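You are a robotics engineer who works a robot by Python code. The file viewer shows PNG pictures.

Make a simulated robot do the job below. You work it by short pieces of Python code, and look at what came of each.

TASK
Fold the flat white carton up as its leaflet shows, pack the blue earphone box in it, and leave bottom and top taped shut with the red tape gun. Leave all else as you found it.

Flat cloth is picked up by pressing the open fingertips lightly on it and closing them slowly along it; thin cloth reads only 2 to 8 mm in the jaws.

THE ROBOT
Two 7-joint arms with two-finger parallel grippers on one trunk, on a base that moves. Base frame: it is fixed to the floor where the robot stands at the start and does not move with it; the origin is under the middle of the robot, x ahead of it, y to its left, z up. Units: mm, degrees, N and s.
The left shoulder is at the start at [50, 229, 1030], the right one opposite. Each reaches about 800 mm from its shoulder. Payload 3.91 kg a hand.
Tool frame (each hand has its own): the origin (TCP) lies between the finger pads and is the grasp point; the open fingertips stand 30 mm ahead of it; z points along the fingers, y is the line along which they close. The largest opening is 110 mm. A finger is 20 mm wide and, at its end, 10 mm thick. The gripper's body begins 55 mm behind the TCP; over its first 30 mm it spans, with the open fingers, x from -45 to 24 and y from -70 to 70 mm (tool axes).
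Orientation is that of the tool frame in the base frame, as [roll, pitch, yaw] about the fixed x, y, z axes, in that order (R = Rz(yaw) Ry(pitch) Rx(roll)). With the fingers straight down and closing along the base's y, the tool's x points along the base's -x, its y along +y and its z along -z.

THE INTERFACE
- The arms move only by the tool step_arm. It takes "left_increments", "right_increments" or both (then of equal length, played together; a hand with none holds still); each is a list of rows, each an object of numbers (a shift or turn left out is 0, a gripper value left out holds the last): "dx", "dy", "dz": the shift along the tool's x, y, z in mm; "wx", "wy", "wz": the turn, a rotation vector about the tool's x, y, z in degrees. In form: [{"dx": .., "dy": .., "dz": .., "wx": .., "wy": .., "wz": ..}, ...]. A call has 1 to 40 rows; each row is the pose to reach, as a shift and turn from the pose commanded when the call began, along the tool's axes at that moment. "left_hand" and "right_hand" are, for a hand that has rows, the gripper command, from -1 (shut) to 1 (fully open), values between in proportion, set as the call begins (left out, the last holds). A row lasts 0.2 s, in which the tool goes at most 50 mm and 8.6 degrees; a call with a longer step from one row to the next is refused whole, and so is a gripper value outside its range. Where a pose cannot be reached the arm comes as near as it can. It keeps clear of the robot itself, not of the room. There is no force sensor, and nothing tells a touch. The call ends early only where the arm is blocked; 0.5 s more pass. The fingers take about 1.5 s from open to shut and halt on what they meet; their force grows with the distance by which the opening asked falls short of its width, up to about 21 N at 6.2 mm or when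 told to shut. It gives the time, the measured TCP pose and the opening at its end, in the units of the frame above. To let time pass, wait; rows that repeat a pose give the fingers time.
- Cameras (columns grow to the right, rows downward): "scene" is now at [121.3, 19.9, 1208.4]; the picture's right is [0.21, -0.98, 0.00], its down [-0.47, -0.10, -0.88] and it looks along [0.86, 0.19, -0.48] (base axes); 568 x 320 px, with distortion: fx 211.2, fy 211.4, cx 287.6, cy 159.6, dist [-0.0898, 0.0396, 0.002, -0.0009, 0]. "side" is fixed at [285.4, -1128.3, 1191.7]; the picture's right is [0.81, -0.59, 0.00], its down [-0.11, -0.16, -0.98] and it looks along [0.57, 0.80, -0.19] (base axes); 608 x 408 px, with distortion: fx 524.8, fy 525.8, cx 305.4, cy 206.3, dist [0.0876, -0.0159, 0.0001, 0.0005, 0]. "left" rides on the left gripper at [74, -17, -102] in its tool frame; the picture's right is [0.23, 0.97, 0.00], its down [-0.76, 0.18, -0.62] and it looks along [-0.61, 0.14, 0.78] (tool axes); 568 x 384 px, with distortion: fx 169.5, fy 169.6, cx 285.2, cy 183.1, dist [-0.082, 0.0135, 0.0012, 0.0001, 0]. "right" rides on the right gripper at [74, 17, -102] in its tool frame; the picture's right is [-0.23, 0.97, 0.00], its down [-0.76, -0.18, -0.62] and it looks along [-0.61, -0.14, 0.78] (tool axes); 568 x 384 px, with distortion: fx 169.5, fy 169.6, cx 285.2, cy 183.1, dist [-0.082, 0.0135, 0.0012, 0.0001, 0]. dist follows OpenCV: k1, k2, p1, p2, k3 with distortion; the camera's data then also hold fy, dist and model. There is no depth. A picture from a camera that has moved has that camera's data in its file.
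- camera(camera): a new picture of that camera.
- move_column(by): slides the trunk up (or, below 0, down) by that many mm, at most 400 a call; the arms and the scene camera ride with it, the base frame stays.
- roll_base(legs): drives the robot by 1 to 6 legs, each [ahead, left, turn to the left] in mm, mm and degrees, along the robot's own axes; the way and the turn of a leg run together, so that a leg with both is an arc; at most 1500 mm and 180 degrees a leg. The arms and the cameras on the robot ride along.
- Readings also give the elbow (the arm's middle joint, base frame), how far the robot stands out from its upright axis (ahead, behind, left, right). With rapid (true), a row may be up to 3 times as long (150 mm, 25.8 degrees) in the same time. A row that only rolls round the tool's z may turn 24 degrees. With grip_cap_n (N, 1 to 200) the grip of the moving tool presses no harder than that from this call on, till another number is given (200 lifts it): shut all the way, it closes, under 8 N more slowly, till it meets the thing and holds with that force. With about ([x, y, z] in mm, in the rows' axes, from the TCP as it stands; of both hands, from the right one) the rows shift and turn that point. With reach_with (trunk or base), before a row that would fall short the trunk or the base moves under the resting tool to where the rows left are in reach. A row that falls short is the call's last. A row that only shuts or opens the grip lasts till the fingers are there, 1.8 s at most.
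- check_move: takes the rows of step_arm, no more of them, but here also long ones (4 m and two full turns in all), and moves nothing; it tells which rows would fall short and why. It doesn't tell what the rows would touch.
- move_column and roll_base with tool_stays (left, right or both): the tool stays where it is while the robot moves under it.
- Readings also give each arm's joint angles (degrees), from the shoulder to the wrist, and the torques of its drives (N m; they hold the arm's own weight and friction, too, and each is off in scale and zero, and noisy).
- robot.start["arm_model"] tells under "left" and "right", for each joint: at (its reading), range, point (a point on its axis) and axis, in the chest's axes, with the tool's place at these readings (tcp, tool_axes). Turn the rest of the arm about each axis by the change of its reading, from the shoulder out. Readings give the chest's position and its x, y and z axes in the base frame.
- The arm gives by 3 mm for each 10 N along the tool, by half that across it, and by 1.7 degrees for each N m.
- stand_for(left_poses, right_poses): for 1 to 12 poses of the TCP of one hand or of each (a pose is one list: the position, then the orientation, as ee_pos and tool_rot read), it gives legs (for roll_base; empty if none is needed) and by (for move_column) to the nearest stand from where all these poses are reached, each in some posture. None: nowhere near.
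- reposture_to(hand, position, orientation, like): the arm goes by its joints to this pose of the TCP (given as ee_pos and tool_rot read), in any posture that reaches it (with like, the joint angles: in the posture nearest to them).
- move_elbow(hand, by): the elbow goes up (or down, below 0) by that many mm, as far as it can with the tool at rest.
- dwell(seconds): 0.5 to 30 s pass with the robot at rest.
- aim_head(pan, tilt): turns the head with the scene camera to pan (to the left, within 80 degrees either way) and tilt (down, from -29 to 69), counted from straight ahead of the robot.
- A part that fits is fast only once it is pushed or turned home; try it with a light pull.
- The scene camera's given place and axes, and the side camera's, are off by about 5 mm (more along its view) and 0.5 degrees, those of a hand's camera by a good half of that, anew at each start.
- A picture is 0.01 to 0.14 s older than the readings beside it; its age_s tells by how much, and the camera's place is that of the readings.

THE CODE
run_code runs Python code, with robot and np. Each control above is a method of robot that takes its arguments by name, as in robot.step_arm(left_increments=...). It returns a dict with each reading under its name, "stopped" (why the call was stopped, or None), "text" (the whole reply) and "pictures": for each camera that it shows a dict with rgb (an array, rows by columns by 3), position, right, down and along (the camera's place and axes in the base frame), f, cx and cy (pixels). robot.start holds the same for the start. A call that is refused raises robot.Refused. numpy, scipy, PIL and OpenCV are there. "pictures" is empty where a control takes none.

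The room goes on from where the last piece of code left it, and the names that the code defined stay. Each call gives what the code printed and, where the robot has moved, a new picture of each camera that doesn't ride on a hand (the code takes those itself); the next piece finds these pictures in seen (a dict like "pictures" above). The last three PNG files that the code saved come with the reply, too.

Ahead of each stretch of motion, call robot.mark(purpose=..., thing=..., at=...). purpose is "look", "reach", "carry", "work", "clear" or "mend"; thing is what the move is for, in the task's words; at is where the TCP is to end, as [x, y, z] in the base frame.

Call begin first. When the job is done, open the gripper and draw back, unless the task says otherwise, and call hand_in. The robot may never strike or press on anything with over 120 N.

Request:
begin()

```text
The code runs in /workdir/runs/start0.
clock: 0.0
left_ee_pos: [432.3, 334.9, 1028.6]
left_tool_rot: [-180.0, 0.0, -179.9]
left_finger_gap: 109.6
left_joint angles: [108.5, 60.3, -79.6, 95.6, 102.8, -115.2, 39.0]
left_joint torques: [9.59, -2.87, 5.49, -0.09, 0.17, -0.11, 0.04]
left_elbow: [211.6, 487.9, 1088.1]
right_ee_pos: [404.6, -102.2, 1036.9]
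right_tool_rot: [-179.9, 0.0, -179.9]
right_finger_gap: 110.0
right_joint angles: [101.6, 28.4, -67.6, 99.7, -73.8, 115.2, -103.1]
right_joint torques: [11.78, 0.46, 5.96, -1.61, 0.16, 0.25, 0.16]
right_elbow: [324.2, -360.1, 1095.3]
trunk travel left (down, up): [-250.0, 253.0]
robot x, y, heading: [-1.1, 1.5, -0.0]
stands out: [480.0, 295.0, 553.0, 428.0]
chest position: [0.2, -0.1, 1030.3]
chest axes: [[1.0, 0.0, 0.0], [0.0, 1.0, 0.0], [0.0, 0.0, 1.0]]
head pan, tilt: [12.2, 28.6]
at 0 s; pictures: scene, side
```

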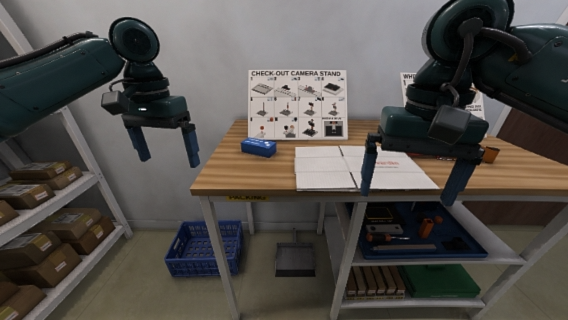

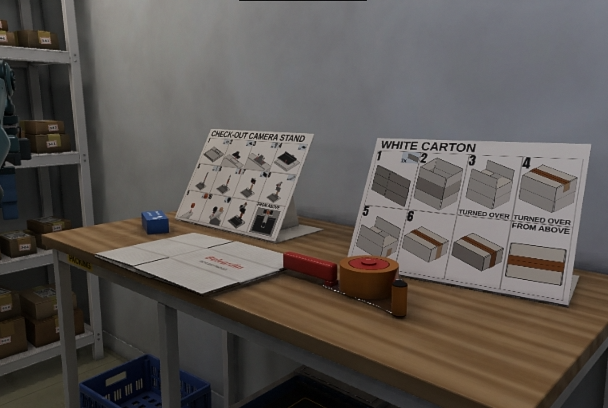

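```python
import cv2, json
from PIL import Image
print(robot.start.keys())
for k,v in robot.start.items():
    if k not in('pictures','text'): print(k, v)
P=robot.start['pictures']
for k,v in P.items():
    print(k,{a:(b if a!='rgb' else b.shape) for a,b in v.items()})
def save(img,name,crop=None,s=1):
    if crop is not None:
        x0,y0,x1,y1=crop; img=img[y0:y1,x0:x1]
    img=cv2.resize(img,None,fx=s,fy=s,interpolation=cv2.INTER_CUBIC)
    Image.fromarray(img).save(name)
save(P['side']['rgb'],'a.png',(340,125,600,315),5)
save(P['side']['rgb'],'b.png',(30,190,430,340),3.5)
save(P['scene']['rgb'],'c.png',(180,50,540,230),4)
```

```text
dict_keys(['stopped', 'text', 'clock', 'left_ee_pos', 'left_tool_rot', 'left_finger_gap', 'left_joint angles', 'left_joint torques', 'left_elbow', 'right_ee_pos', 'right_tool_rot', 'right_finger_gap', 'right_joint angles', 'right_joint torques', 'right_elbow', 'trunk travel left (down, up)', 'robot x, y, heading', 'stands out', 'chest position', 'chest axes', 'head pan, tilt', 'pictures', 'arm_model'])
stopped None
clock 0.0
left_ee_pos [432.3, 334.9, 1028.6]
left_tool_rot [-180.0, 0.0, -179.9]
left_finger_gap 109.6
left_joint angles [108.5, 60.3, -79.6, 95.6, 102.8, -115.2, 39.0]
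left_joint torques [9.59, -2.87, 5.49, -0.09, 0.17, -0.11, 0.04]
left_elbow [211.6, 487.9, 1088.1]
right_ee_pos [404.6, -102.2, 1036.9]
right_tool_rot [-179.9, 0.0, -179.9]
right_finger_gap 110.0
right_joint angles [101.6, 28.4, -67.6, 99.7, -73.8, 115.2, -103.1]
right_joint torques [11.78, 0.46, 5.96, -1.61, 0.16, 0.25, 0.16]
right_elbow [324.2, -360.1, 1095.3]
trunk travel left (down, up) [-250.0, 253.0]
robot x, y, heading [-1.1, 1.5, -0.0]
stands out [480.0, 295.0, 553.0, 428.0]
chest position [0.2, -0.1, 1030.3]
chest axes [[1.0, 0.0, 0.0], [0.0, 1.0, 0.0], [0.0, 0.0, 1.0]]
head pan, tilt [12.2, 28.6]
arm_model {'left': {'at': [108.54, 60.3, -79.6, 95.6, 102.78, -115.17, 39.03], 'range': [[-66.0, 170.0], [-23.0, 147.0], [-147.0, 147.0], [2.0, 144.0], [-164.0, 164.0], [-115.0, 115.0], [-172.0, 172.0]], 'point': [[50.0, 164.6, 0.0], [50.0, 229.0, 0.0], [93.7, 309.8, 14.7], [210.6, 488.5, 57.7], [289.0, 450.2, 102.5], [432.4, 334.0, 189.3], [432.4, 334.0, 134.3]], 'axis': [[0.0, -1.0, 0.0], [-0.318, 0.0, 0.9481], [-0.4697, -0.8687, -0.1575], [0.4615, -0.0894, -0.8826], [-0.7032, 0.5697, -0.4254], [-0.6296, -0.7769, 0.0001], [0.0, 0.0001, 1.0]], 'slides': [False, False, False, False, False, False, False], 'tcp': [432.4, 333.9, -0.7], 'tool_axes': [[-1.0, -0.0002, 0.0], [-0.0002, 1.0, -0.0001], [0.0, -0.0001, -1.0]]}, 'right': {'at': [101.62, 28.41, -67.62, 99.66, -73.83, 115.16, -103.06], 'range': [[-66.0, 170.0], [-23.0, 147.0], [-147.0, 147.0], [2.0, 144.0], [-164.0, 164.0], [-115.0, 115.0], [-172.0, 172.0]], 'point': [[50.0, -164.6, 0.0], [50.0, -229.0, 0.0], [130.1, -273.2, 16.5], [324.2, -360.2, 64.1], [362.0, -282.2, 110.0], [403.7, -102.4, 196.7], [403.7, -102.4, 141.7]], 'axis': [[0.0, -1.0, 0.0], [0.2013, 0.0, -0.9795], [0.8616, -0.4757, 0.1771], [-0.3636, -0.3348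, 0.8693], [0.2047, 0.8817, 0.4252], [-0.9741, 0.2261, 0.0], [0.0, 0.0, -1.0]], 'slides': [False, False, False, False, False, False, False], 'tcp': [403.8, -102.4, 6.7], 'tool_axes': [[-1.0, 0.0001, 0.0], [0.0001, 1.0, 0.0], [0.0, 0.0, -1.0]]}}
scene {'position': array([ 121.3,   19.9, 1208.4]), 'right': array([ 0.2117, -0.9773,  0.    ]), 'down': array([-0.4678, -0.1013, -0.878 ]), 'along': array([ 0.8581,  0.1859, -0.4786]), 'f': 211.2, 'cx': 287.6, 'cy': 159.6, 'fy': 211.4, 'dist': array([-0.0898,  0.0396,  0.002 , -0.0009,  0.    ]), 'model': 'radial', 'age_s': 0.031, 'rgb': (320, 568, 3)}
right {'position': array([ 328.9,  -84.9, 1139.4]), 'right': array([ 2.262e-01,  9.740e-01, -3.000e-04]), 'down': array([ 0.7621, -0.1769,  0.6229]), 'along': array([ 0.6067, -0.1411, -0.7823]), 'f': 169.5, 'cx': 285.2, 'cy': 183.1, 'fy': 169.6, 'dist': array([-0.082 ,  0.0135,  0.0012,  0.0001,  0.    ]), 'model': 'radial', 'age_s': 0.041, 'rgb': (384, 568, 3)}
left {'position': array([ 359.2,  316.6, 1133. ]), 'right': array([-2.277e-01,  9.737e-01, -7.000e-04]), 'down': array([0.7613, 0.1784, 0.6234]), 'along': array([ 0.6072,  0.1414, -0.7819]), 'f': 169.5, 'cx': 285.2, 'cy': 183.1, 'fy': 169.6, 'dist': array([-0.082 ,  0.0135,  0.0012,  0.0001,  0.    ]), 'model': 'radial', 'age_s': 0.038, 'rgb': (384, 568, 3)}
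side {'position': array([  285.4, -1128.3,  1191.7]), 'right': array([ 0.8107, -0.5855,  0.    ]), 'down': array([-0.1122, -0.1554, -0.9815]), 'along': array([ 0.5747,  0.7956, -0.1917]), 'f': 524.8, 'cx': 305.4, 'cy': 206.3, 'fy': 525.8, 'dist': array([ 0.0876, -0.0159,  0.0001,  0.0005,  0.    ]), 'model': 'radial', 'age_s': 0.026, 'rgb': (408, 608, 3)}
at 0 s; pictures: a.png, b.png, c.png
```

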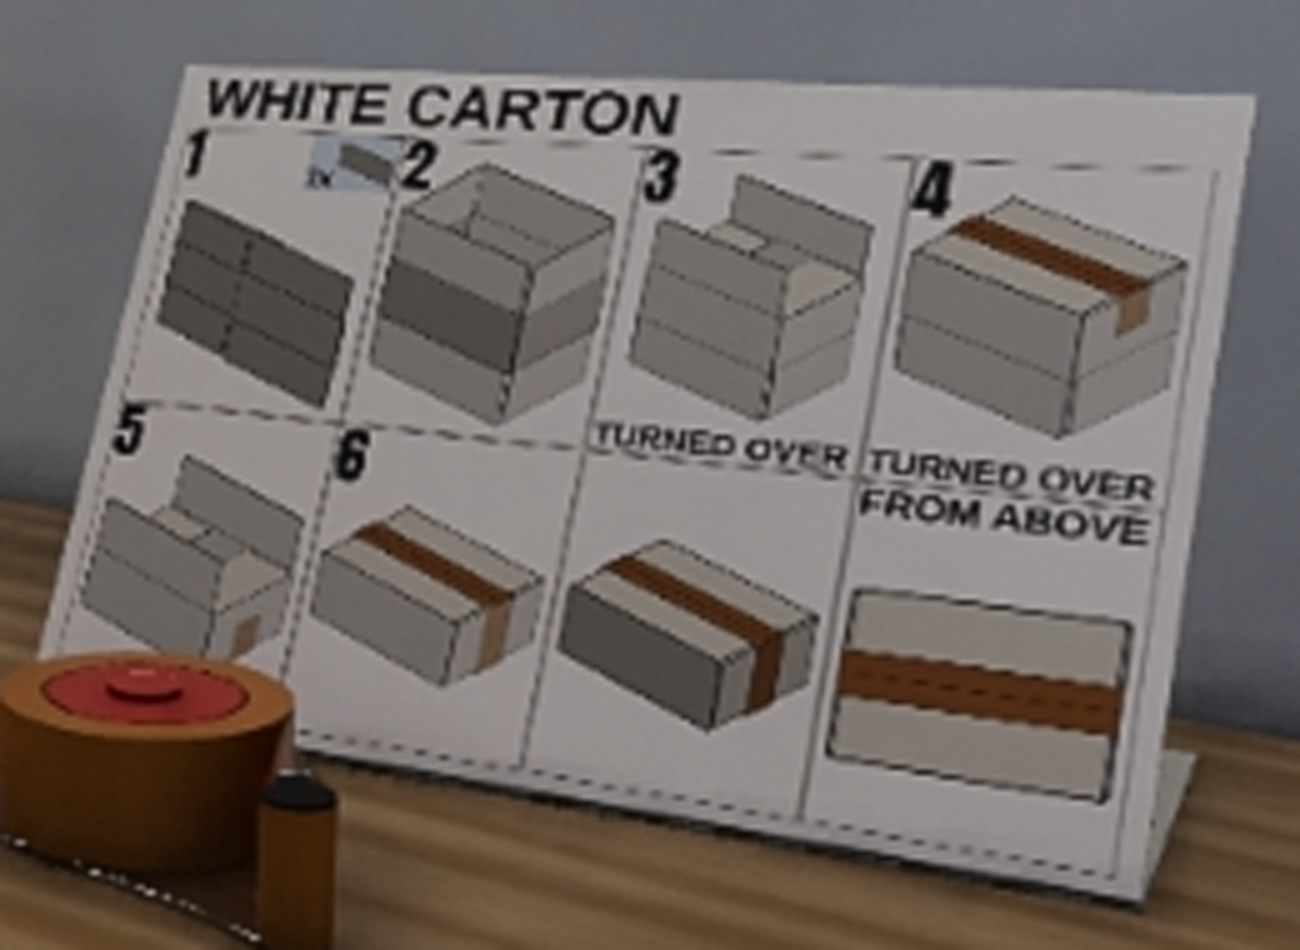

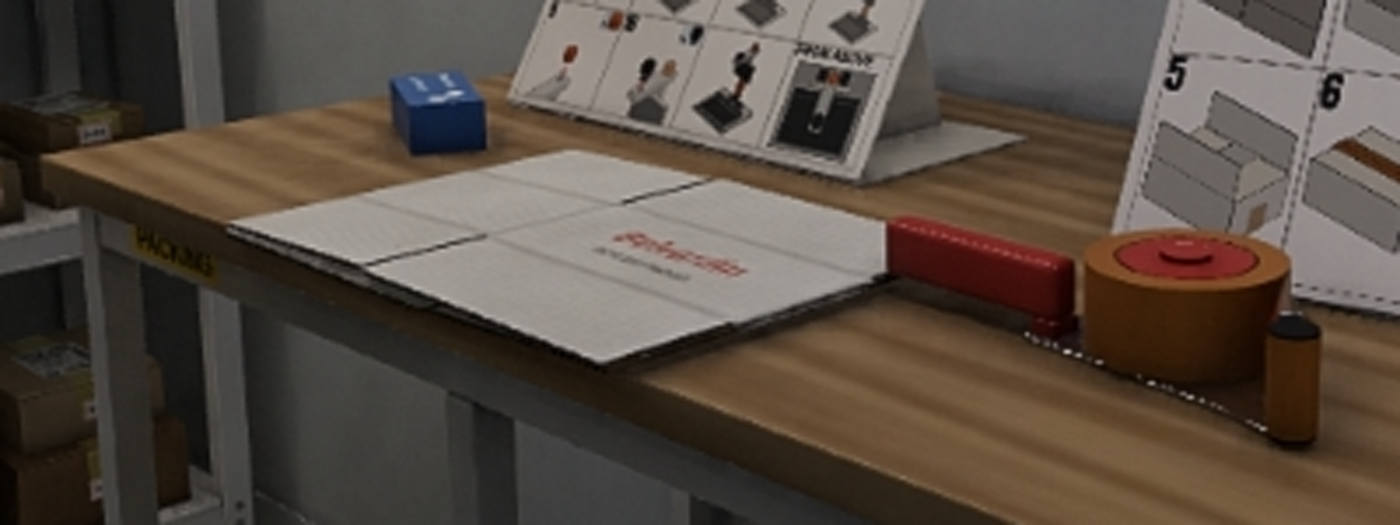

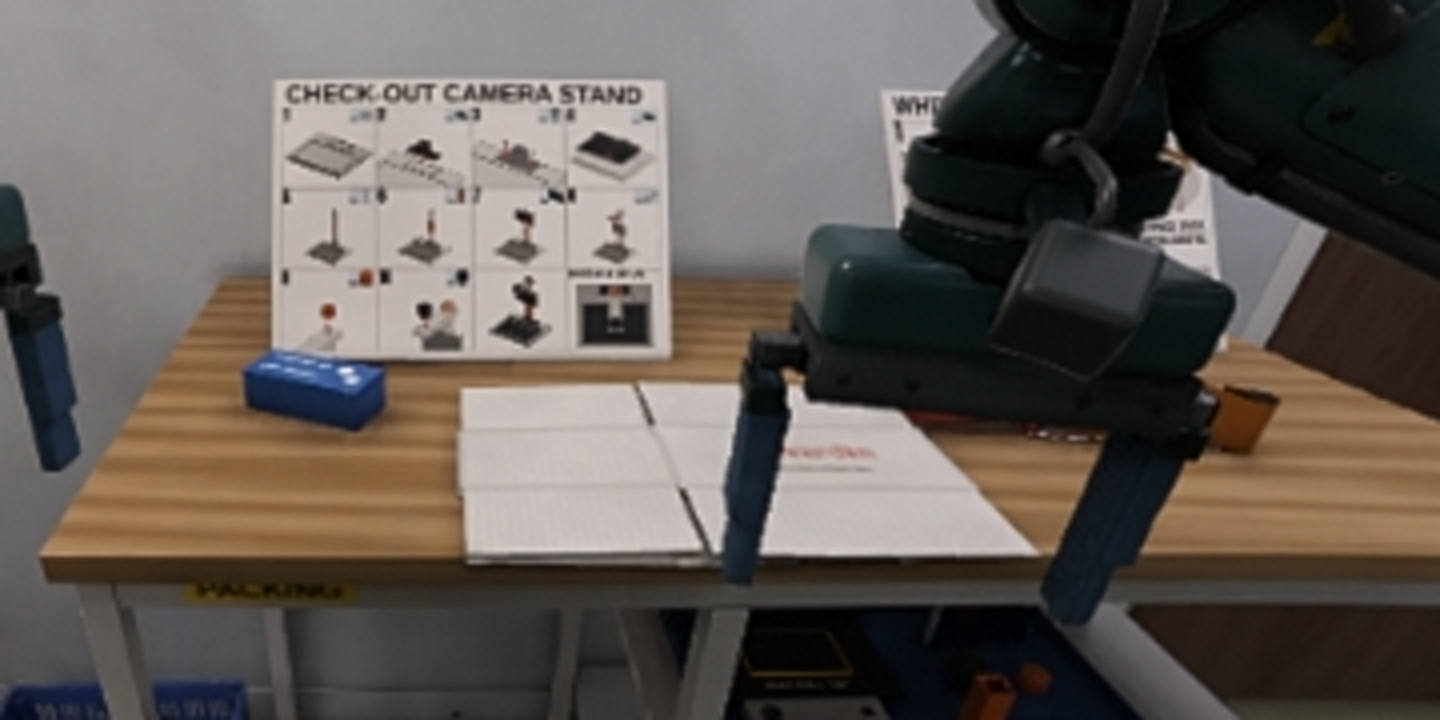

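```python
save(P['right']['rgb'],'a.png',None,2.5)
save(P['left']['rgb'],'b.png',None,2.5)
save(P['side']['rgb'],'c.png',(265,235,425,330),8)
from scipy.spatial.transform import Rotation as Rot
def Kd(c):
    return np.array([[c['f'],0,c['cx']],[0,c['fy'],c['cy']],[0,0,1.]]), np.array(c['dist'],float)
def ray(c,u,v):
    K,d=Kd(c)
    p=cv2.undistortPointsIter(np.array([[[u,v]]],float),K,d,None,None,(cv2.TERM_CRITERIA_COUNT|cv2.TERM_CRITERIA_EPS,100,1e-9))[0,0]
    r=p[0]*np.array(c['right'])+p[1]*np.array(c['down'])+np.array(c['along'])
    return np.array(c['position'],float), r/np.linalg.norm(r)
def onz(c,u,v,z):
    o,r=ray(c,u,v); return o+r*(z-o[2])/r[2]
def tri(*obs):
    A=np.zeros((3,3));b=np.zeros(3);rs=[]
    for c,u,v in obs:
        o,r=ray(c,u,v);M=np.eye(3)-np.outer(r,r);A+=M;b+=M@o;rs.append((o,M))
    p=np.linalg.solve(A,b)
    return p.round(1),[round(float(np.linalg.norm(M@(p-o))),1) for o,M in rs]
def proj(c,p):
    p=np.atleast_2d(np.array(p,float))-np.array(c['position'])
    q=np.stack([p@np.array(c['right']),p@np.array(c['down']),p@np.array(c['along'])],1)
    K,d=Kd(c)
    return cv2.projectPoints(q,np.zeros(3),np.zeros(3),K,d)[0][:,0]
sc,sd=P['scene'],P['side']
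def S(x,y): return (sc,180+(x+.5)/4-.5,50+(y+.5)/4-.5)
def D(x,y): return (sd,30+(x+.5)/3.5-.5,190+(y+.5)/3.5-.5)
print('table corner',tri(S(42,553),D(40,158)))
print('carton near left',tri(S(467,553),D(228,227)))
print('carton near right',tri(S(1037,553),D(603,361)))
print('carton far left',tri(S(461,389),D(572,150)))
print('far slit',tri(S(637,384),D(710,180)))
print('near slit',tri(S(709,553),D(365,265)))
print('near slit in',tri(S(682,488),D(487,235)))
print('far slit in',tri(S(653,426),D(622,202)))
print('roller top',tri(S(1253,392),D(1296,325)))
```

```text
table corner (array([526.4, 390.4, 852.5]), [5.8, 5.8])
carton near left (array([583.1,  95.6, 858.3]), [6.3, 6.3])
carton near right (array([ 660.4, -297.4,  864.2]), [3.7, 3.7])
carton far left (array([841.2, 147.5, 860.1]), [4.8, 4.8])
far slit (array([870.7, -17.3, 867.9]), [5.4, 5.4])
near slit (array([615.5, -67.4, 864.1]), [2.6, 2.6])
near slit in (array([695.8, -52.3, 865.1]), [3.2, 3.2])
far slit in (array([796.6, -31.6, 865.1]), [3.0, 3.0])
roller top (array([ 895.5, -550.3,  907. ]), [3.8, 3.8])
at 0 s; pictures: a.png, b.png, c.png
```

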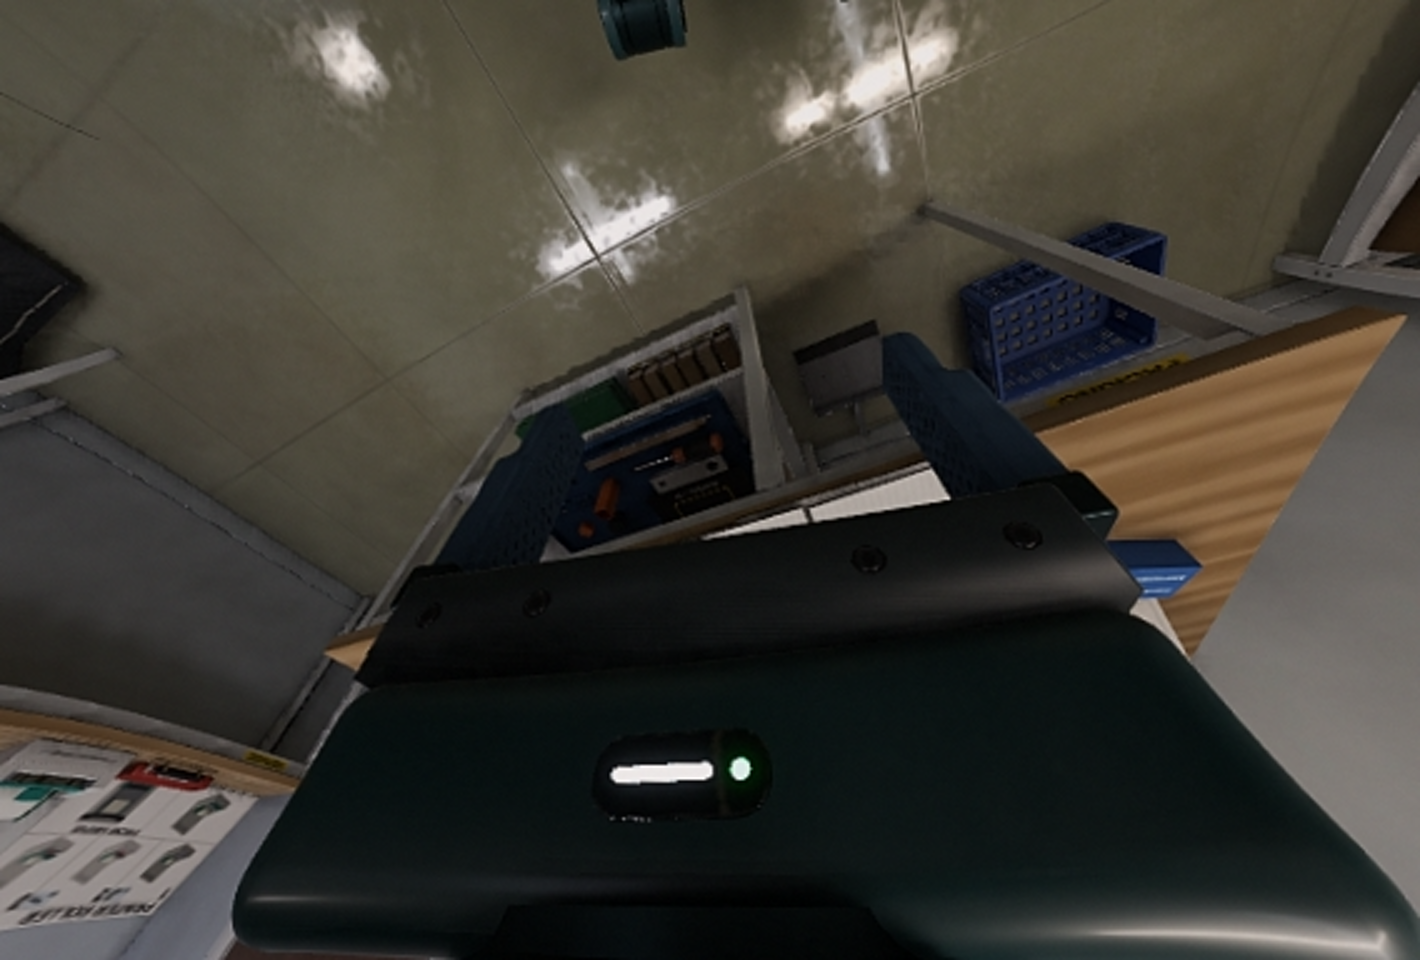

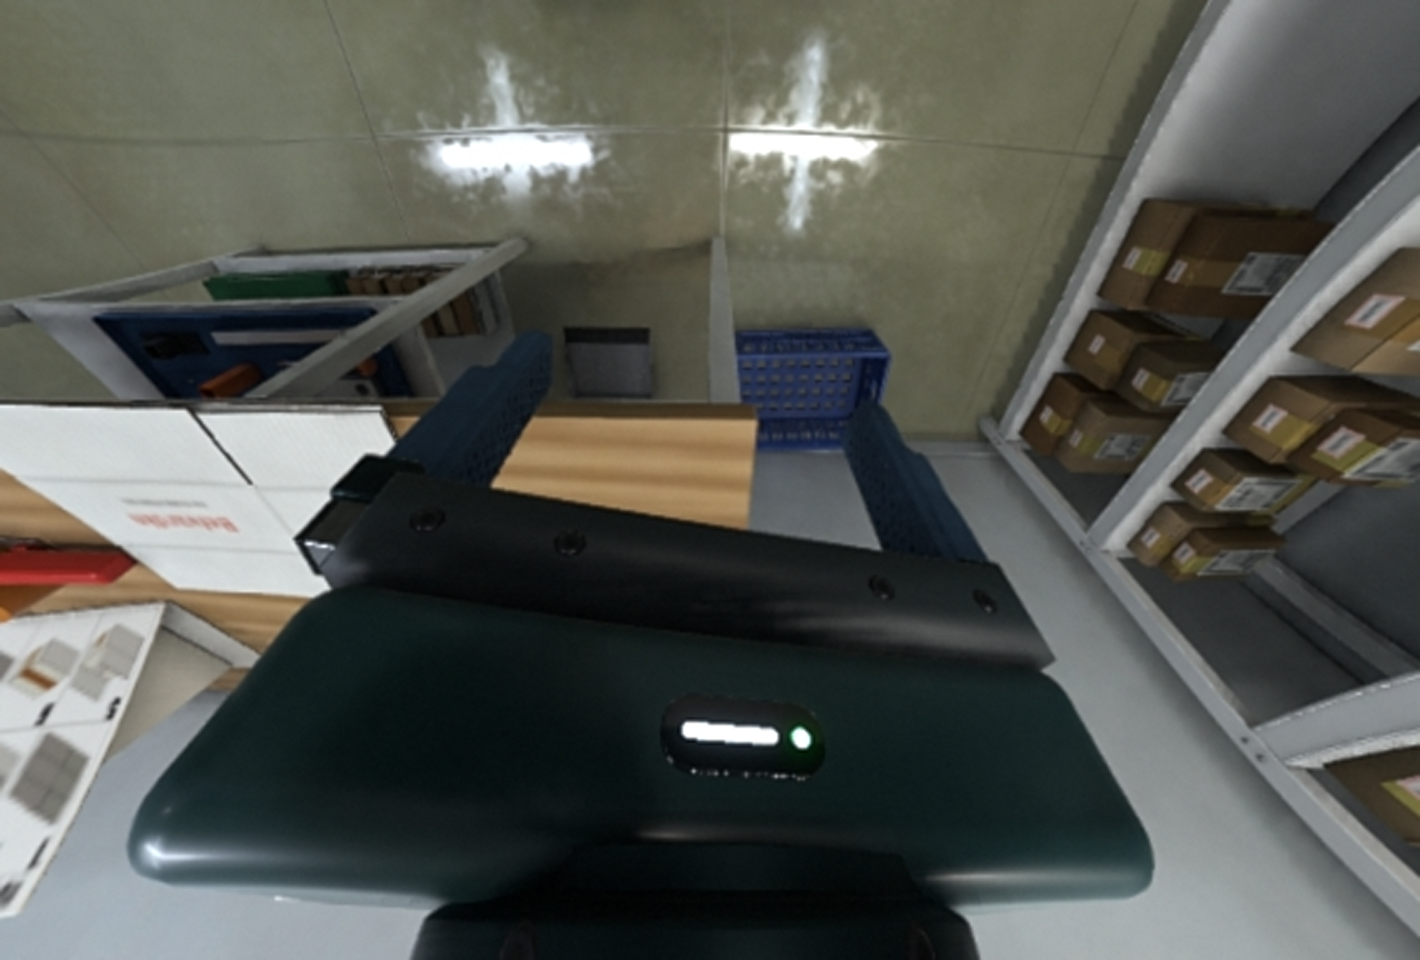

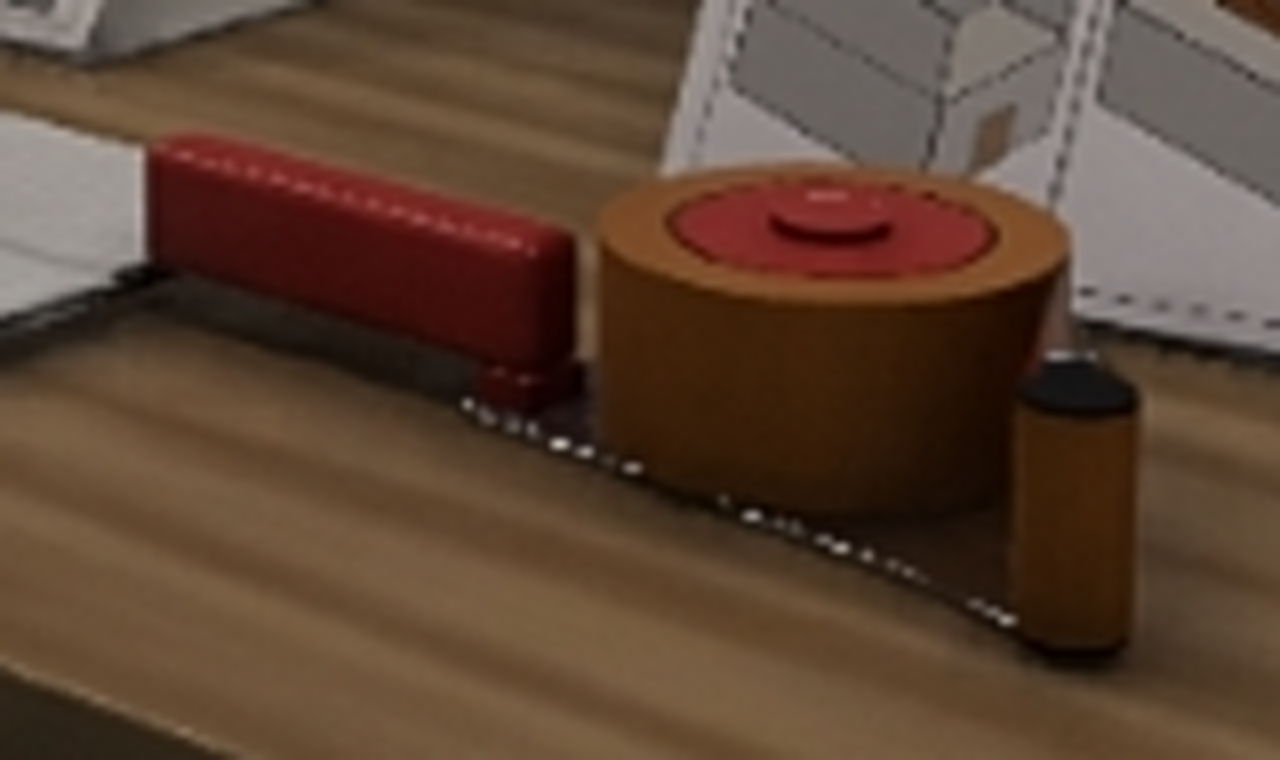

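```python
rt,lf=P['right'],P['left']
def H(c,x,y,s=2.5): return (c,(x+.5)/s-.5,(y+.5)/s-.5)
print('table corner',tri(S(42,553),D(40,158),H(rt,1404,316),H(lf,756,420)))
print('table corner hands',tri(S(42,553),H(rt,1404,316),H(lf,756,420)))
print('near slit',tri(S(709,553),H(rt,805,508),H(lf,191,410)))
print('near left',tri(S(467,553),H(lf,381,409)))
print('near slit in',tri(S(682,488),H(lf,249,484)))
TH=np.radians(11.2)
def setW(th):
    global RW
    RW=Rot.from_euler('z',th).as_matrix()
setW(TH)
def toB(p): return np.array(p,float)@RW.T
def toW(p): return np.array(p,float)@RW
def ortho(c,z,u0,u1,v0,v1,s=1.5,grid=50):
    us=np.arange(u1,u0,-1/s);vs=np.arange(v1,v0,-1/s)
    U,V=np.meshgrid(us,vs,indexing='ij')
    pts=toB(np.stack([U.ravel(),V.ravel(),np.full(U.size,z)],1))
    px=proj(c,pts).astype(np.float32)
    q=(pts-np.array(c['position']))@np.array(c['along'])/np.linalg.norm(pts-np.array(c['position']),axis=1)
    px[q<0.25]=-10
    px=px.reshape(*U.shape,2)
    im=cv2.remap(c['rgb'],px[...,0],px[...,1],cv2.INTER_CUBIC).copy()
    if grid:
        for u in range(int(np.ceil(u0/grid))*grid,int(u1)+1,grid):
            y=int((u1-u)*s);cv2.line(im,(0,y),(12,y),(0,255,0),1);cv2.putText(im,str(u),(14,y+4),0,.4,(0,255,0),1)
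            for v in range(int(np.ceil(v0/grid))*grid,int(v1)+1,grid):
                x=int((v1-v)*s);cv2.drawMarker(im,(x,y),(0,255,0),cv2.MARKER_CROSS,5,1)
        for v in range(int(np.ceil(v0/grid))*grid,int(v1)+1,grid):
            x=int((v1-v)*s);cv2.putText(im,str(v),(x-14,12),0,.4,(0,255,0),1)
    return im
save(ortho(sc,860,520,1150,-850,330,1.2),'a.png')
save(ortho(sd,860,520,1150,-1000,330,1.1),'b.png')
# arm model
AM=robot.start['arm_model']
def fk(side,q,full=False):
    m=AM[side];R=np.eye(3);t=np.zeros(3);pts=[];axs=[]
    for i in range(7):
        a=np.array(m['axis'][i]);a=a/np.linalg.norm(a);p=np.array(m['point'][i])
        pts.append(R@p+t);axs.append(R@a)
        Ri=Rot.from_rotvec(a*np.radians(q[i]-m['at'][i])).as_matrix()
        t=R@(p-Ri@p)+t;R=R@Ri
    pos=R@np.array(m['tcp'])+t; Rt=R@np.array(m['tool_axes']).T
    return (pos,Rt,np.array(pts),np.array(axs)) if full else (pos,Rt)
for s in('left','right'):
    print(s,[np.round(x,2) for x in fk(s,np.zeros(7),True)])
```

```text
table corner (array([528.3, 391. , 854.2]), [3.2, 8.4, 3.8, 1.9])
table corner hands (array([528.4, 389.5, 858.5]), [0.2, 0.7, 0.5])
near slit (array([615.9, -66.4, 865.7]), [1.3, 0.4, 1.4])
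near left (array([584.4,  96.9, 861.7]), [3.0, 3.0])
near slit in (array([695. , -51.6, 867.6]), [1.5, 1.5])
left [array([  49.96,  228.91, -799.91]), array([[-1., -0., -0.],
       [-0.,  1.,  0.],
       [ 0.,  0., -1.]]), array([[  50.  ,  164.6 ,    0.  ],
       [  50.  ,  229.  ,    0.  ],
       [  50.04,  228.98,  -93.03],
       [  70.  ,  229.  , -309.94],
       [  49.92,  228.95, -405.95],
       [  49.97,  228.97, -609.91],
       [  49.96,  228.98, -664.91]]), array([[ 0., -1.,  0.],
       [ 1.,  0.,  0.],
       [ 0., -0.,  1.],
       [ 0., -1., -0.],
       [-0., -0.,  1.],
       [ 0., -1., -0.],
       [ 0., -0.,  1.]])]
right [array([  50.02, -228.97, -799.96]), array([[-1., -0., -0.],
       [-0.,  1., -0.],
       [ 0., -0., -1.]]), array([[  50.  , -164.6 ,    0.  ],
       [  50.  , -229.  ,    0.  ],
       [  50.03, -228.97,  -92.96],
       [  69.96, -228.89, -310.01],
       [  49.97, -228.93, -406.03],
       [  49.94, -228.97, -609.96],
       [  49.94, -228.97, -664.96]]), array([[ 0., -1.,  0.],
       [-1.,  0.,  0.],
       [-0.,  0., -1.],
       [ 0., -1., -0.],
       [-0.,  0., -1.],
       [ 0., -1.,  0.],
       [-0., -0., -1.]])]
at 0 s; pictures: a.png, b.png
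```

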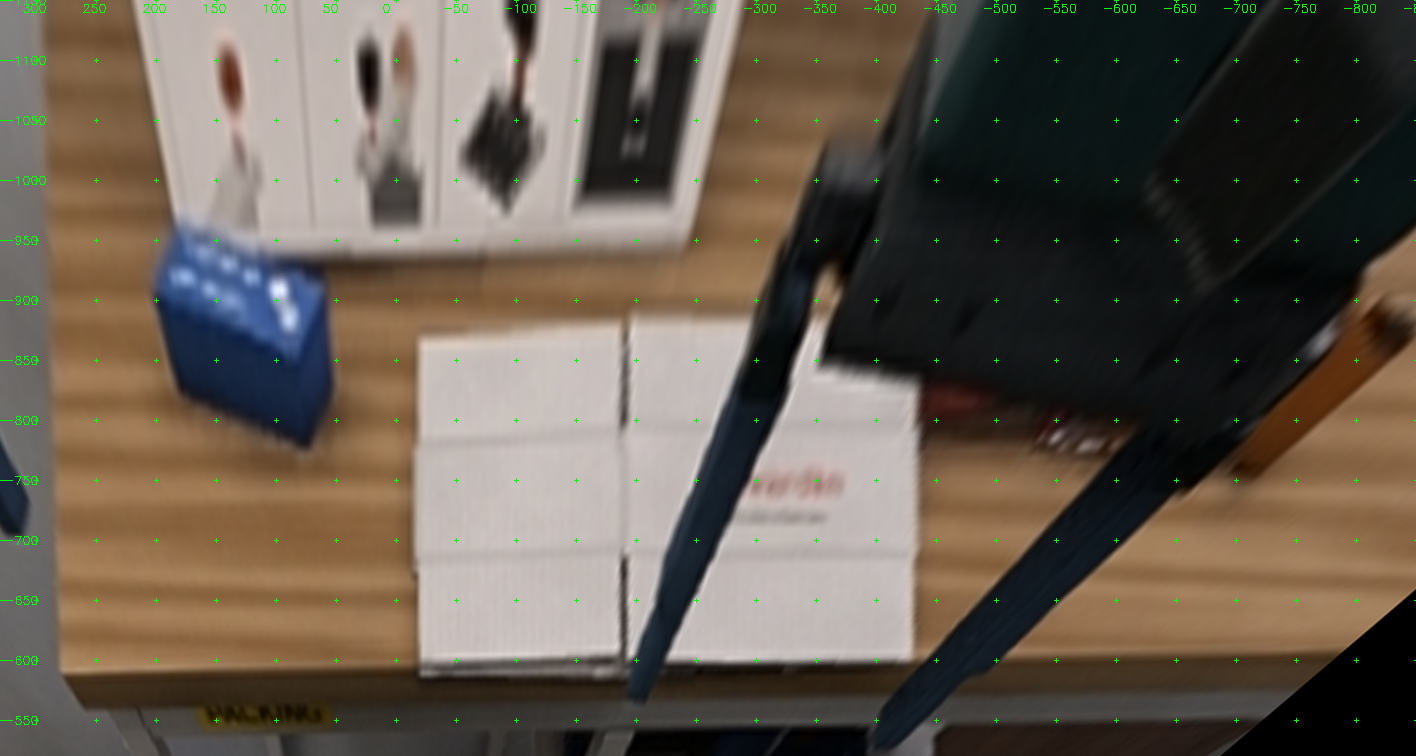

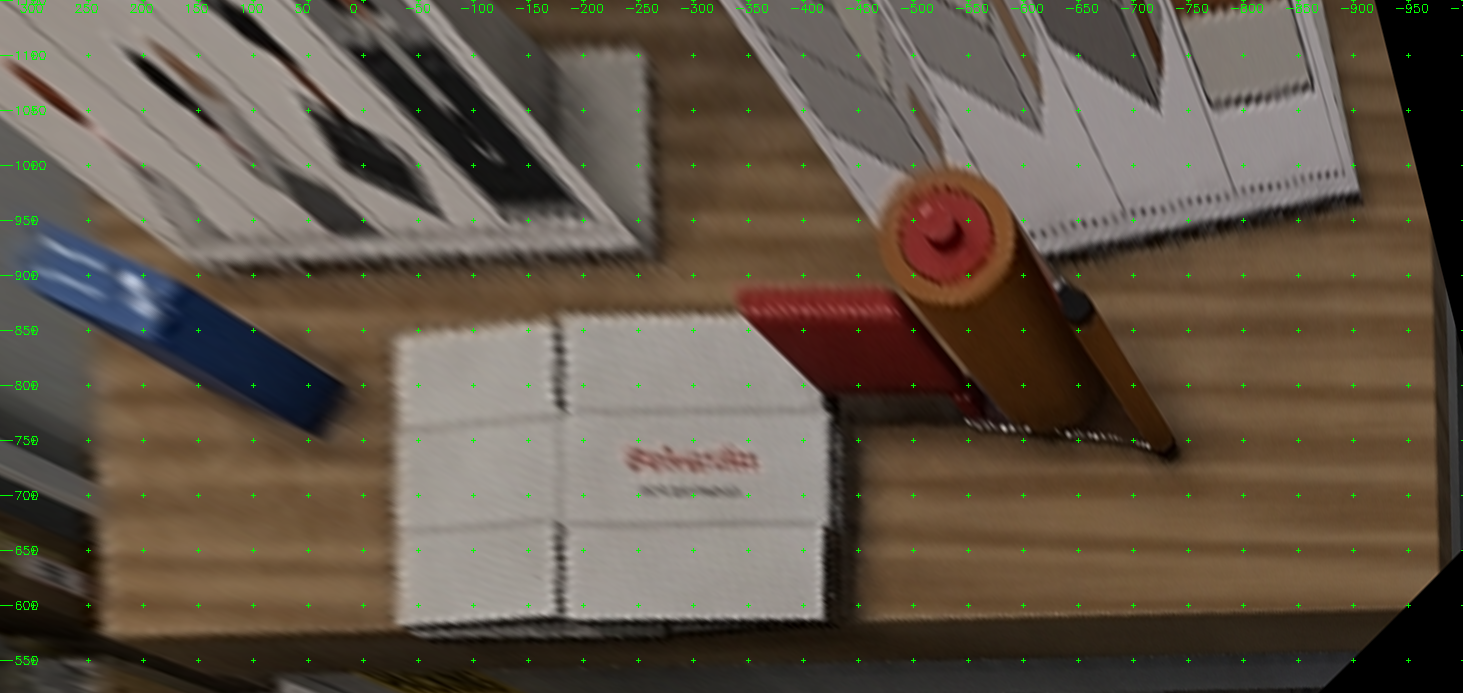

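```python
from scipy.optimize import least_squares
from scipy.spatial.transform import Slerp
setW(np.radians(12.2))
ST={k:v for k,v in robot.start.items() if k!='pictures'}
def upd(r):
    for k,v in r.items():
        if k not in('pictures',): ST[k]=v
    return r
def meas(s):
    return toW(ST[s+'_ee_pos']), RW.T@Rot.from_euler('xyz',ST[s+'_tool_rot'],degrees=True).as_matrix()
def unit(v): v=np.array(v,float); return v/np.linalg.norm(v)
def ori(z,x):
    z=unit(z);x=np.array(x,float);x=unit(x-z*(x@z));return np.stack([x,np.cross(z,x),z],1)
def rot(ax,deg): return Rot.from_rotvec(unit(ax)*np.radians(deg)).as_matrix()
def chestW():
    return toW(ST['chest position']), RW.T@np.array(ST['chest axes']).T
def ik(side,p,R,chest=None,q0=None,w=0.02):
    cp,cR=chestW() if chest is None else (np.array(chest,float),np.eye(3))
    pl=cR.T@(np.array(p)-cp);Rl=cR.T@R
    rg=np.array(AM[side]['range']);q=np.array(ST[side+'_joint angles'] if q0 is None else q0,float);q=np.clip(q,rg[:,0]+.5,rg[:,1]-.5)
    mid=rg.mean(1);half=(rg[:,1]-rg[:,0])/2
    for it in range(150):
        pos,Rt,pts,axs=fk(side,q,True)
        e=np.r_[pl-pos,200*Rot.from_matrix(Rl@Rt.T).as_rotvec()]
        J=np.concatenate([np.cross(axs,pos-pts).T,200*axs.T])
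        free=np.ones(7,bool)
        for k in range(3):
            Jf=J*free;Ji=Jf.T@np.linalg.inv(Jf@Jf.T+100*np.eye(6))
            g=-w*((q-mid)/half)**5*free*(it<100)
            dq=np.degrees(Ji@e+(np.eye(7)-Ji@Jf)@g*5)
            m=np.abs(dq).max()
            if m>12:dq*=12/m
            bad=((q+dq<rg[:,0])|(q+dq>rg[:,1]))&free
            if not bad.any():break
            free&=~bad
        q=np.clip(q+dq,rg[:,0],rg[:,1])
        if np.abs(dq).max()<0.03:break
    pos,Rt,pts,axs=fk(side,q,True)
    return q.round(0),round(float(np.linalg.norm(pl-pos)),1),round(float(np.degrees(Rot.from_matrix(Rl@Rt.T).magnitude())),1),(cp+cR@pts[3]).round(0)
for ch in([180,-210,1130],[180,-210,1230],[220,-210,1230]):
    print(ch)
    T=[('left',[735,-10,885],ori([0,-.7,-.7],[0,1,0])),
       ('left',[735,-10,885],ori([0,-.7,-.7],[0,-1,0])),
       ('right',[720,-450,888],ori([0,.2,-1],[0,-1,0])),
       ('right',[720,-450,888],ori([0,.2,-1],[0,1,0])),
       ('left',[630,-30,940],ori([1,0,0],[0,0,1])),('right',[630,-265,940],ori([1,0,0],[0,0,1])),
       ('left',[630,-30,940],ori([1,0,0],[0,0,-1])),('right',[630,-265,940],ori([1,0,0],[0,0,-1])),
       ('left',[720,-80,1100],ori([0,0,-1],[1,0,0])),('right',[720,-315,1100],ori([0,0,-1],[1,0,0])),
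       ('left',[720,-80,1100],ori([0,0,-1],[-1,0,0])),('right',[720,-315,1100],ori([0,0,-1],[-1,0,0]))]
    for s,p,R in T: print('  ',s,p,R[:,2].round(1),R[:,0].round(1),ik(s,p,R,ch))
```

```text
[180, -210, 1130]
   left [735, -10, 885] [ 0.  -0.7 -0.7] [ 0.   0.7 -0.7] (array([ 59.,  41., -56.,  68., 107., -78., -74.]), 0.0, 0.0, array([ 447.,  209., 1014.]))
   left [735, -10, 885] [ 0.  -0.7 -0.7] [ 0.  -0.7  0.7] (array([ 61.,  42., -60.,  68., 110., -76., 106.]), 0.0, 0.0, array([ 447.,  212., 1022.]))
   right [720, -450, 888] [ 0.   0.2 -1. ] [ 0.  -1.  -0.2] (array([ 114.,   39., -142.,  110., -123.,   36., -163.]), 51.7, 33.1, array([ 463., -626., 1216.]))
   right [720, -450, 888] [ 0.   0.2 -1. ] [0.  1.  0.2] (array([ 83.,  44., -89.,  79., -85.,  79., -56.]), 0.0, 0.0, array([ 464., -642., 1101.]))
   left [630, -30, 940] [1. 0. 0.] [0. 0. 1.] (array([ 22.,  50., -61., 131., 133.,  69.,  86.]), 0.0, 0.0, array([318., 245., 936.]))
   right [630, -265, 940] [1. 0. 0.] [0. 0. 1.] (array([ -19.,  -13.,  -16.,  121., -163.,    8.,  -35.]), 22.1, 14.5, array([ 151., -364.,  839.]))
   left [630, -30, 940] [1. 0. 0.] [ 0.  0. -1.] (array([ 29.,  52., -70., 131., -46., -73.,  90.]), 0.0, 0.0, array([337., 252., 954.]))
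   right [630, -265, 940] [1. 0. 0.] [ 0.  0. -1.] (array([ 105.,   -5., -144.,  121., -164.,  111.,  -28.]), 4.3, 2.1, array([ 531., -399., 1194.]))
   left [720, -80, 1100] [ 0.  0. -1.] [1. 0. 0.] (array([ 110.,   23.,  -94.,   69.,  106., -100., -133.]), 0.0, 0.0, array([ 505.,  122., 1231.]))
   right [720, -315, 1100] [ 0.  0. -1.] [1. 0. 0.] (array([ 170.,  -17., -145.,  114., -162.,  -21., -156.]), 214.2, 28.6, array([ 297., -340., 1417.]))
   left [720, -80, 1100] [ 0.  0. -1.] [-1.  0.  0.] (array([112.,  23., -96.,  69., 108., -99.,  47.]), 0.0, 0.0, array([ 503.,  121., 1237.]))
   right [720, -315, 1100] [ 0.  0. -1.] [-1.  0.  0.] (array([ 113.,   19.,  -99.,   67.,  -69.,   97., -132.]), 0.0, 0.0, array([ 506., -522., 1246.]))
[180, -210, 1230]
   left [735, -10, 885] [ 0.  -0.7 -0.7] [ 0.   0.7 -0.7] (array([ 51.,  34., -53.,  56., 102., -75., -86.]), 0.0, 0.0, array([ 444.,  179., 1072.]))
   left [735, -10, 885] [ 0.  -0.7 -0.7] [ 0.  -0.7  0.7] (array([ 52.,  35., -55.,  56., 104., -74.,  94.]), 0.0, 0.0, array([ 445.,  181., 1075.]))
   right [720, -450, 888] [ 0.   0.2 -1. ] [ 0.  -1.  -0.2] (array([ 101.,   36., -144.,   99., -123.,   27., -172.]), 36.4, 26.0, array([ 487., -610., 1266.]))
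   right [720, -450, 888] [ 0.   0.2 -1. ] [0.  1.  0.2] (array([ 70.,  41., -85.,  72., -92.,  71., -61.]), 0.0, 0.0, array([ 463., -626., 1145.]))
   left [630, -30, 940] [1. 0. 0.] [0. 0. 1.] (array([ 11.,  43., -59., 115., 116.,  60.,  99.]), 0.0, 0.0, array([284., 220., 999.]))
   right [630, -265, 940] [1. 0. 0.] [0. 0. 1.] (array([  -4.,    9.,  -43.,  106.,  -79.,  -44., -101.]), 0.0, 0.0, array([ 223., -472.,  921.]))
   left [630, -30, 940] [1. 0. 0.] [ 0.  0. -1.] (array([ 19.,  46., -70., 115., -62., -66., 103.]), 0.0, 0.0, array([ 310.,  230., 1017.]))
   right [630, -265, 940] [1. 0. 0.] [ 0.  0. -1.] (array([  90.,   -9., -142.,  107., -158.,  111.,  -30.]), 25.0, 13.7, array([ 535., -380., 1216.]))
   left [720, -80, 1100] [ 0.  0. -1.] [1. 0. 0.] (array([  99.,   26.,  -93.,   77.,   98.,  -93., -130.]), 0.0, 0.0, array([ 514.,  138., 1274.]))
   right [720, -315, 1100] [ 0.  0. -1.] [1. 0. 0.] (array([ 111.,   12., -144.,   52., -164.,  -77., -163.]), 70.6, 55.8, array([ 522., -489., 1325.]))
   left [720, -80, 1100] [ 0.  0. -1.] [-1.  0.  0.] (array([100.,  26., -95.,  77.,  99., -92.,  50.]), 0.0, 0.0, array([ 513.,  138., 1278.]))
   right [720, -315, 1100] [ 0.  0. -1.] [-1.  0.  0.] (array([ 102.,   22.,  -98.,   75.,  -78.,   89., -128.]), 0.0, 0.0, array([ 518., -538., 1289.]))
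[220, -210, 1230]
   left [735, -10, 885] [ 0.  -0.7 -0.7] [ 0.   0.7 -0.7] (array([ 46.,  42., -54.,  70., 104., -70., -81.]), 0.0, 0.0, array([ 452.,  213., 1070.]))
   left [735, -10, 885] [ 0.  -0.7 -0.7] [ 0.  -0.7  0.7] (array([ 48.,  43., -58.,  71., 107., -68.,  99.]), 0.0, 0.0, array([ 454.,  216., 1076.]))
   right [720, -450, 888] [ 0.   0.2 -1. ] [ 0.  -1.  -0.2] (array([ 102.,   39., -145.,  106., -132.,   29., -163.]), 37.2, 25.3, array([ 517., -624., 1266.]))
   right [720, -450, 888] [ 0.   0.2 -1. ] [0.  1.  0.2] (array([ 67.,  47., -85.,  84., -95.,  71., -54.]), 0.0, 0.0, array([ 479., -652., 1145.]))
   left [630, -30, 940] [1. 0. 0.] [0. 0. 1.] (array([  8.,  47., -64., 120., 112.,  66., 101.]), 0.0, 0.0, array([ 311.,  233., 1008.]))
   right [630, -265, 940] [1. 0. 0.] [0. 0. 1.] (array([ -12.,    8.,  -42.,  111.,  -85.,  -43., -100.]), 0.0, 0.0, array([ 219., -469.,  925.]))
   left [630, -30, 940] [1. 0. 0.] [ 0.  0. -1.] (array([ 13.,  48., -70., 120., -66., -69., 102.]), 0.0, 0.0, array([ 326.,  238., 1017.]))
   right [630, -265, 940] [1. 0. 0.] [ 0.  0. -1.] (array([  94.,   -7., -146.,  115., -163.,  104.,  -27.]), 26.8, 13.6, array([ 577., -389., 1234.]))
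   left [720, -80, 1100] [ 0.  0. -1.] [1. 0. 0.] (array([ 101.,   31.,  -94.,   89.,   99.,  -91., -123.]), 0.0, 0.0, array([ 541.,  162., 1279.]))
   right [720, -315, 1100] [ 0.  0. -1.] [1. 0. 0.] (array([ 169.,  -22., -146.,  128., -159.,   -7., -159.]), 170.3, 25.5, array([ 338., -310., 1504.]))
   left [720, -80, 1100] [ 0.  0. -1.] [-1.  0.  0.] (array([101.,  31., -95.,  89., 100., -91.,  57.]), 0.0, 0.0, array([ 541.,  161., 1283.]))
   right [720, -315, 1100] [ 0.  0. -1.] [-1.  0.  0.] (array([ 104.,   27.,  -99.,   87.,  -78.,   88., -121.]), 0.0, 0.0, array([ 548., -562., 1295.]))
at 0 s; pictures: none, as the robot has not moved
```

```python
tb=toB([185,-225,0]); d=tb[:2]-np.array(ST['robot x, y, heading'][:2]); th=np.radians(12.2)
b=Rot.from_euler('z',-th/2).as_matrix()[:2,:2]@d*(th/2)/np.sin(th/2)
print(b)
robot.mark(purpose='reach',thing='flat white carton',at=toB([600,-225,1200]).tolist())
r=upd(robot.move_column(by=170)); print(r['stopped'])
r=upd(robot.roll_base(legs=[[float(b[0]),float(b[1]),12.2]])); print(r['stopped'])
r=upd(robot.aim_head(pan=0,tilt=48)); print(r['text'])
print(chestW(),meas('left'),meas('right'))
```

```text
[ 209.19127815 -206.06464514]
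None
None
clock: 6.8
left_ee_pos: [587.0, 233.8, 1199.3]
left_tool_rot: [-179.9, 0.1, -167.9]
left_finger_gap: 109.6
left_joint angles: [108.3, 60.3, -79.3, 95.6, 102.7, -115.2, 39.0]
left_joint torques: [9.65, -2.89, 5.46, -0.13, 0.16, -0.1, 0.04]
left_elbow: [338.3, 339.0, 1255.0]
right_ee_pos: [650.0, -198.2, 1207.0]
right_tool_rot: [-180.0, -0.1, -168.1]
right_finger_gap: 110.0
right_joint angles: [101.6, 28.4, -67.5, 99.7, -73.9, 115.2, -103.0]
right_joint torques: [11.65, 0.84, 6.06, -1.79, 0.15, 0.26, 0.16]
right_elbow: [626.9, -468.4, 1263.5]
trunk travel left (down, up): [-420.0, 83.0]
robot x, y, heading: [232.0, -181.6, 12.2]
stands out: [481.0, 295.0, 554.0, 428.0]
chest position: [232.9, -183.2, 1199.5]
chest axes: [[0.978, 0.2088, 0.0], [-0.2088, 0.978, 0.0], [0.0, 0.0, 1.0]]
head pan, tilt: [0.1, 48.0]
(array([ 188.92545907, -228.28013693, 1199.5       ]), array([[ 1.00003736,  0.00259121,  0.        ],
       [-0.00259121,  1.00003736,  0.        ],
       [ 0.        ,  0.        ,  1.        ]])) (array([ 623.15086736,  104.47218056, 1199.3       ]), array([[-0.99999695,  0.00174837,  0.00174228],
       [ 0.00174533,  0.99999695, -0.00174837],
       [-0.00174533, -0.00174533, -0.99999695]])) (array([ 593.43575663, -331.08494794, 1207.        ]), array([[-9.99984769e-01,  5.23596383e-03, -1.74530444e-03],
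       [ 5.23595586e-03,  9.99986292e-01,  9.13847620e-06],
       [ 1.74532837e-03, -1.22460635e-16, -9.99998477e-01]]))
at 7 s; pictures: scene, side
```

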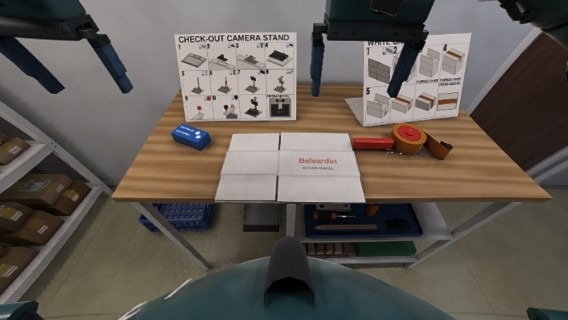

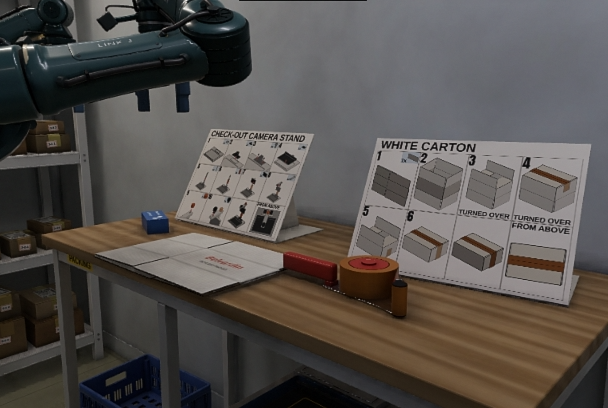

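```python
def cam(n): return robot.camera(camera=n)['pictures'][n]
def avg(n,k=6):
    cs=[cam(n) for i in range(k)];c=dict(cs[0]);c['rgb']=np.mean([x['rgb'] for x in cs],0).round().astype(np.uint8);return c
sc1=avg('scene');rt1=avg('right');lf1=avg('left');sd1=avg('side')
print(toW(sc1['position']))
save(sc1['rgb'],'a.png',(160,110,460,215),5)
save(sc1['rgb'],'b.png',(340,110,460,170),12)
save(rt1['rgb'],'c.png',None,2.5)
```

```text
[ 299.90687216 -227.92524658 1348.5       ]
at 7 s; pictures: a.png, b.png, c.png
```

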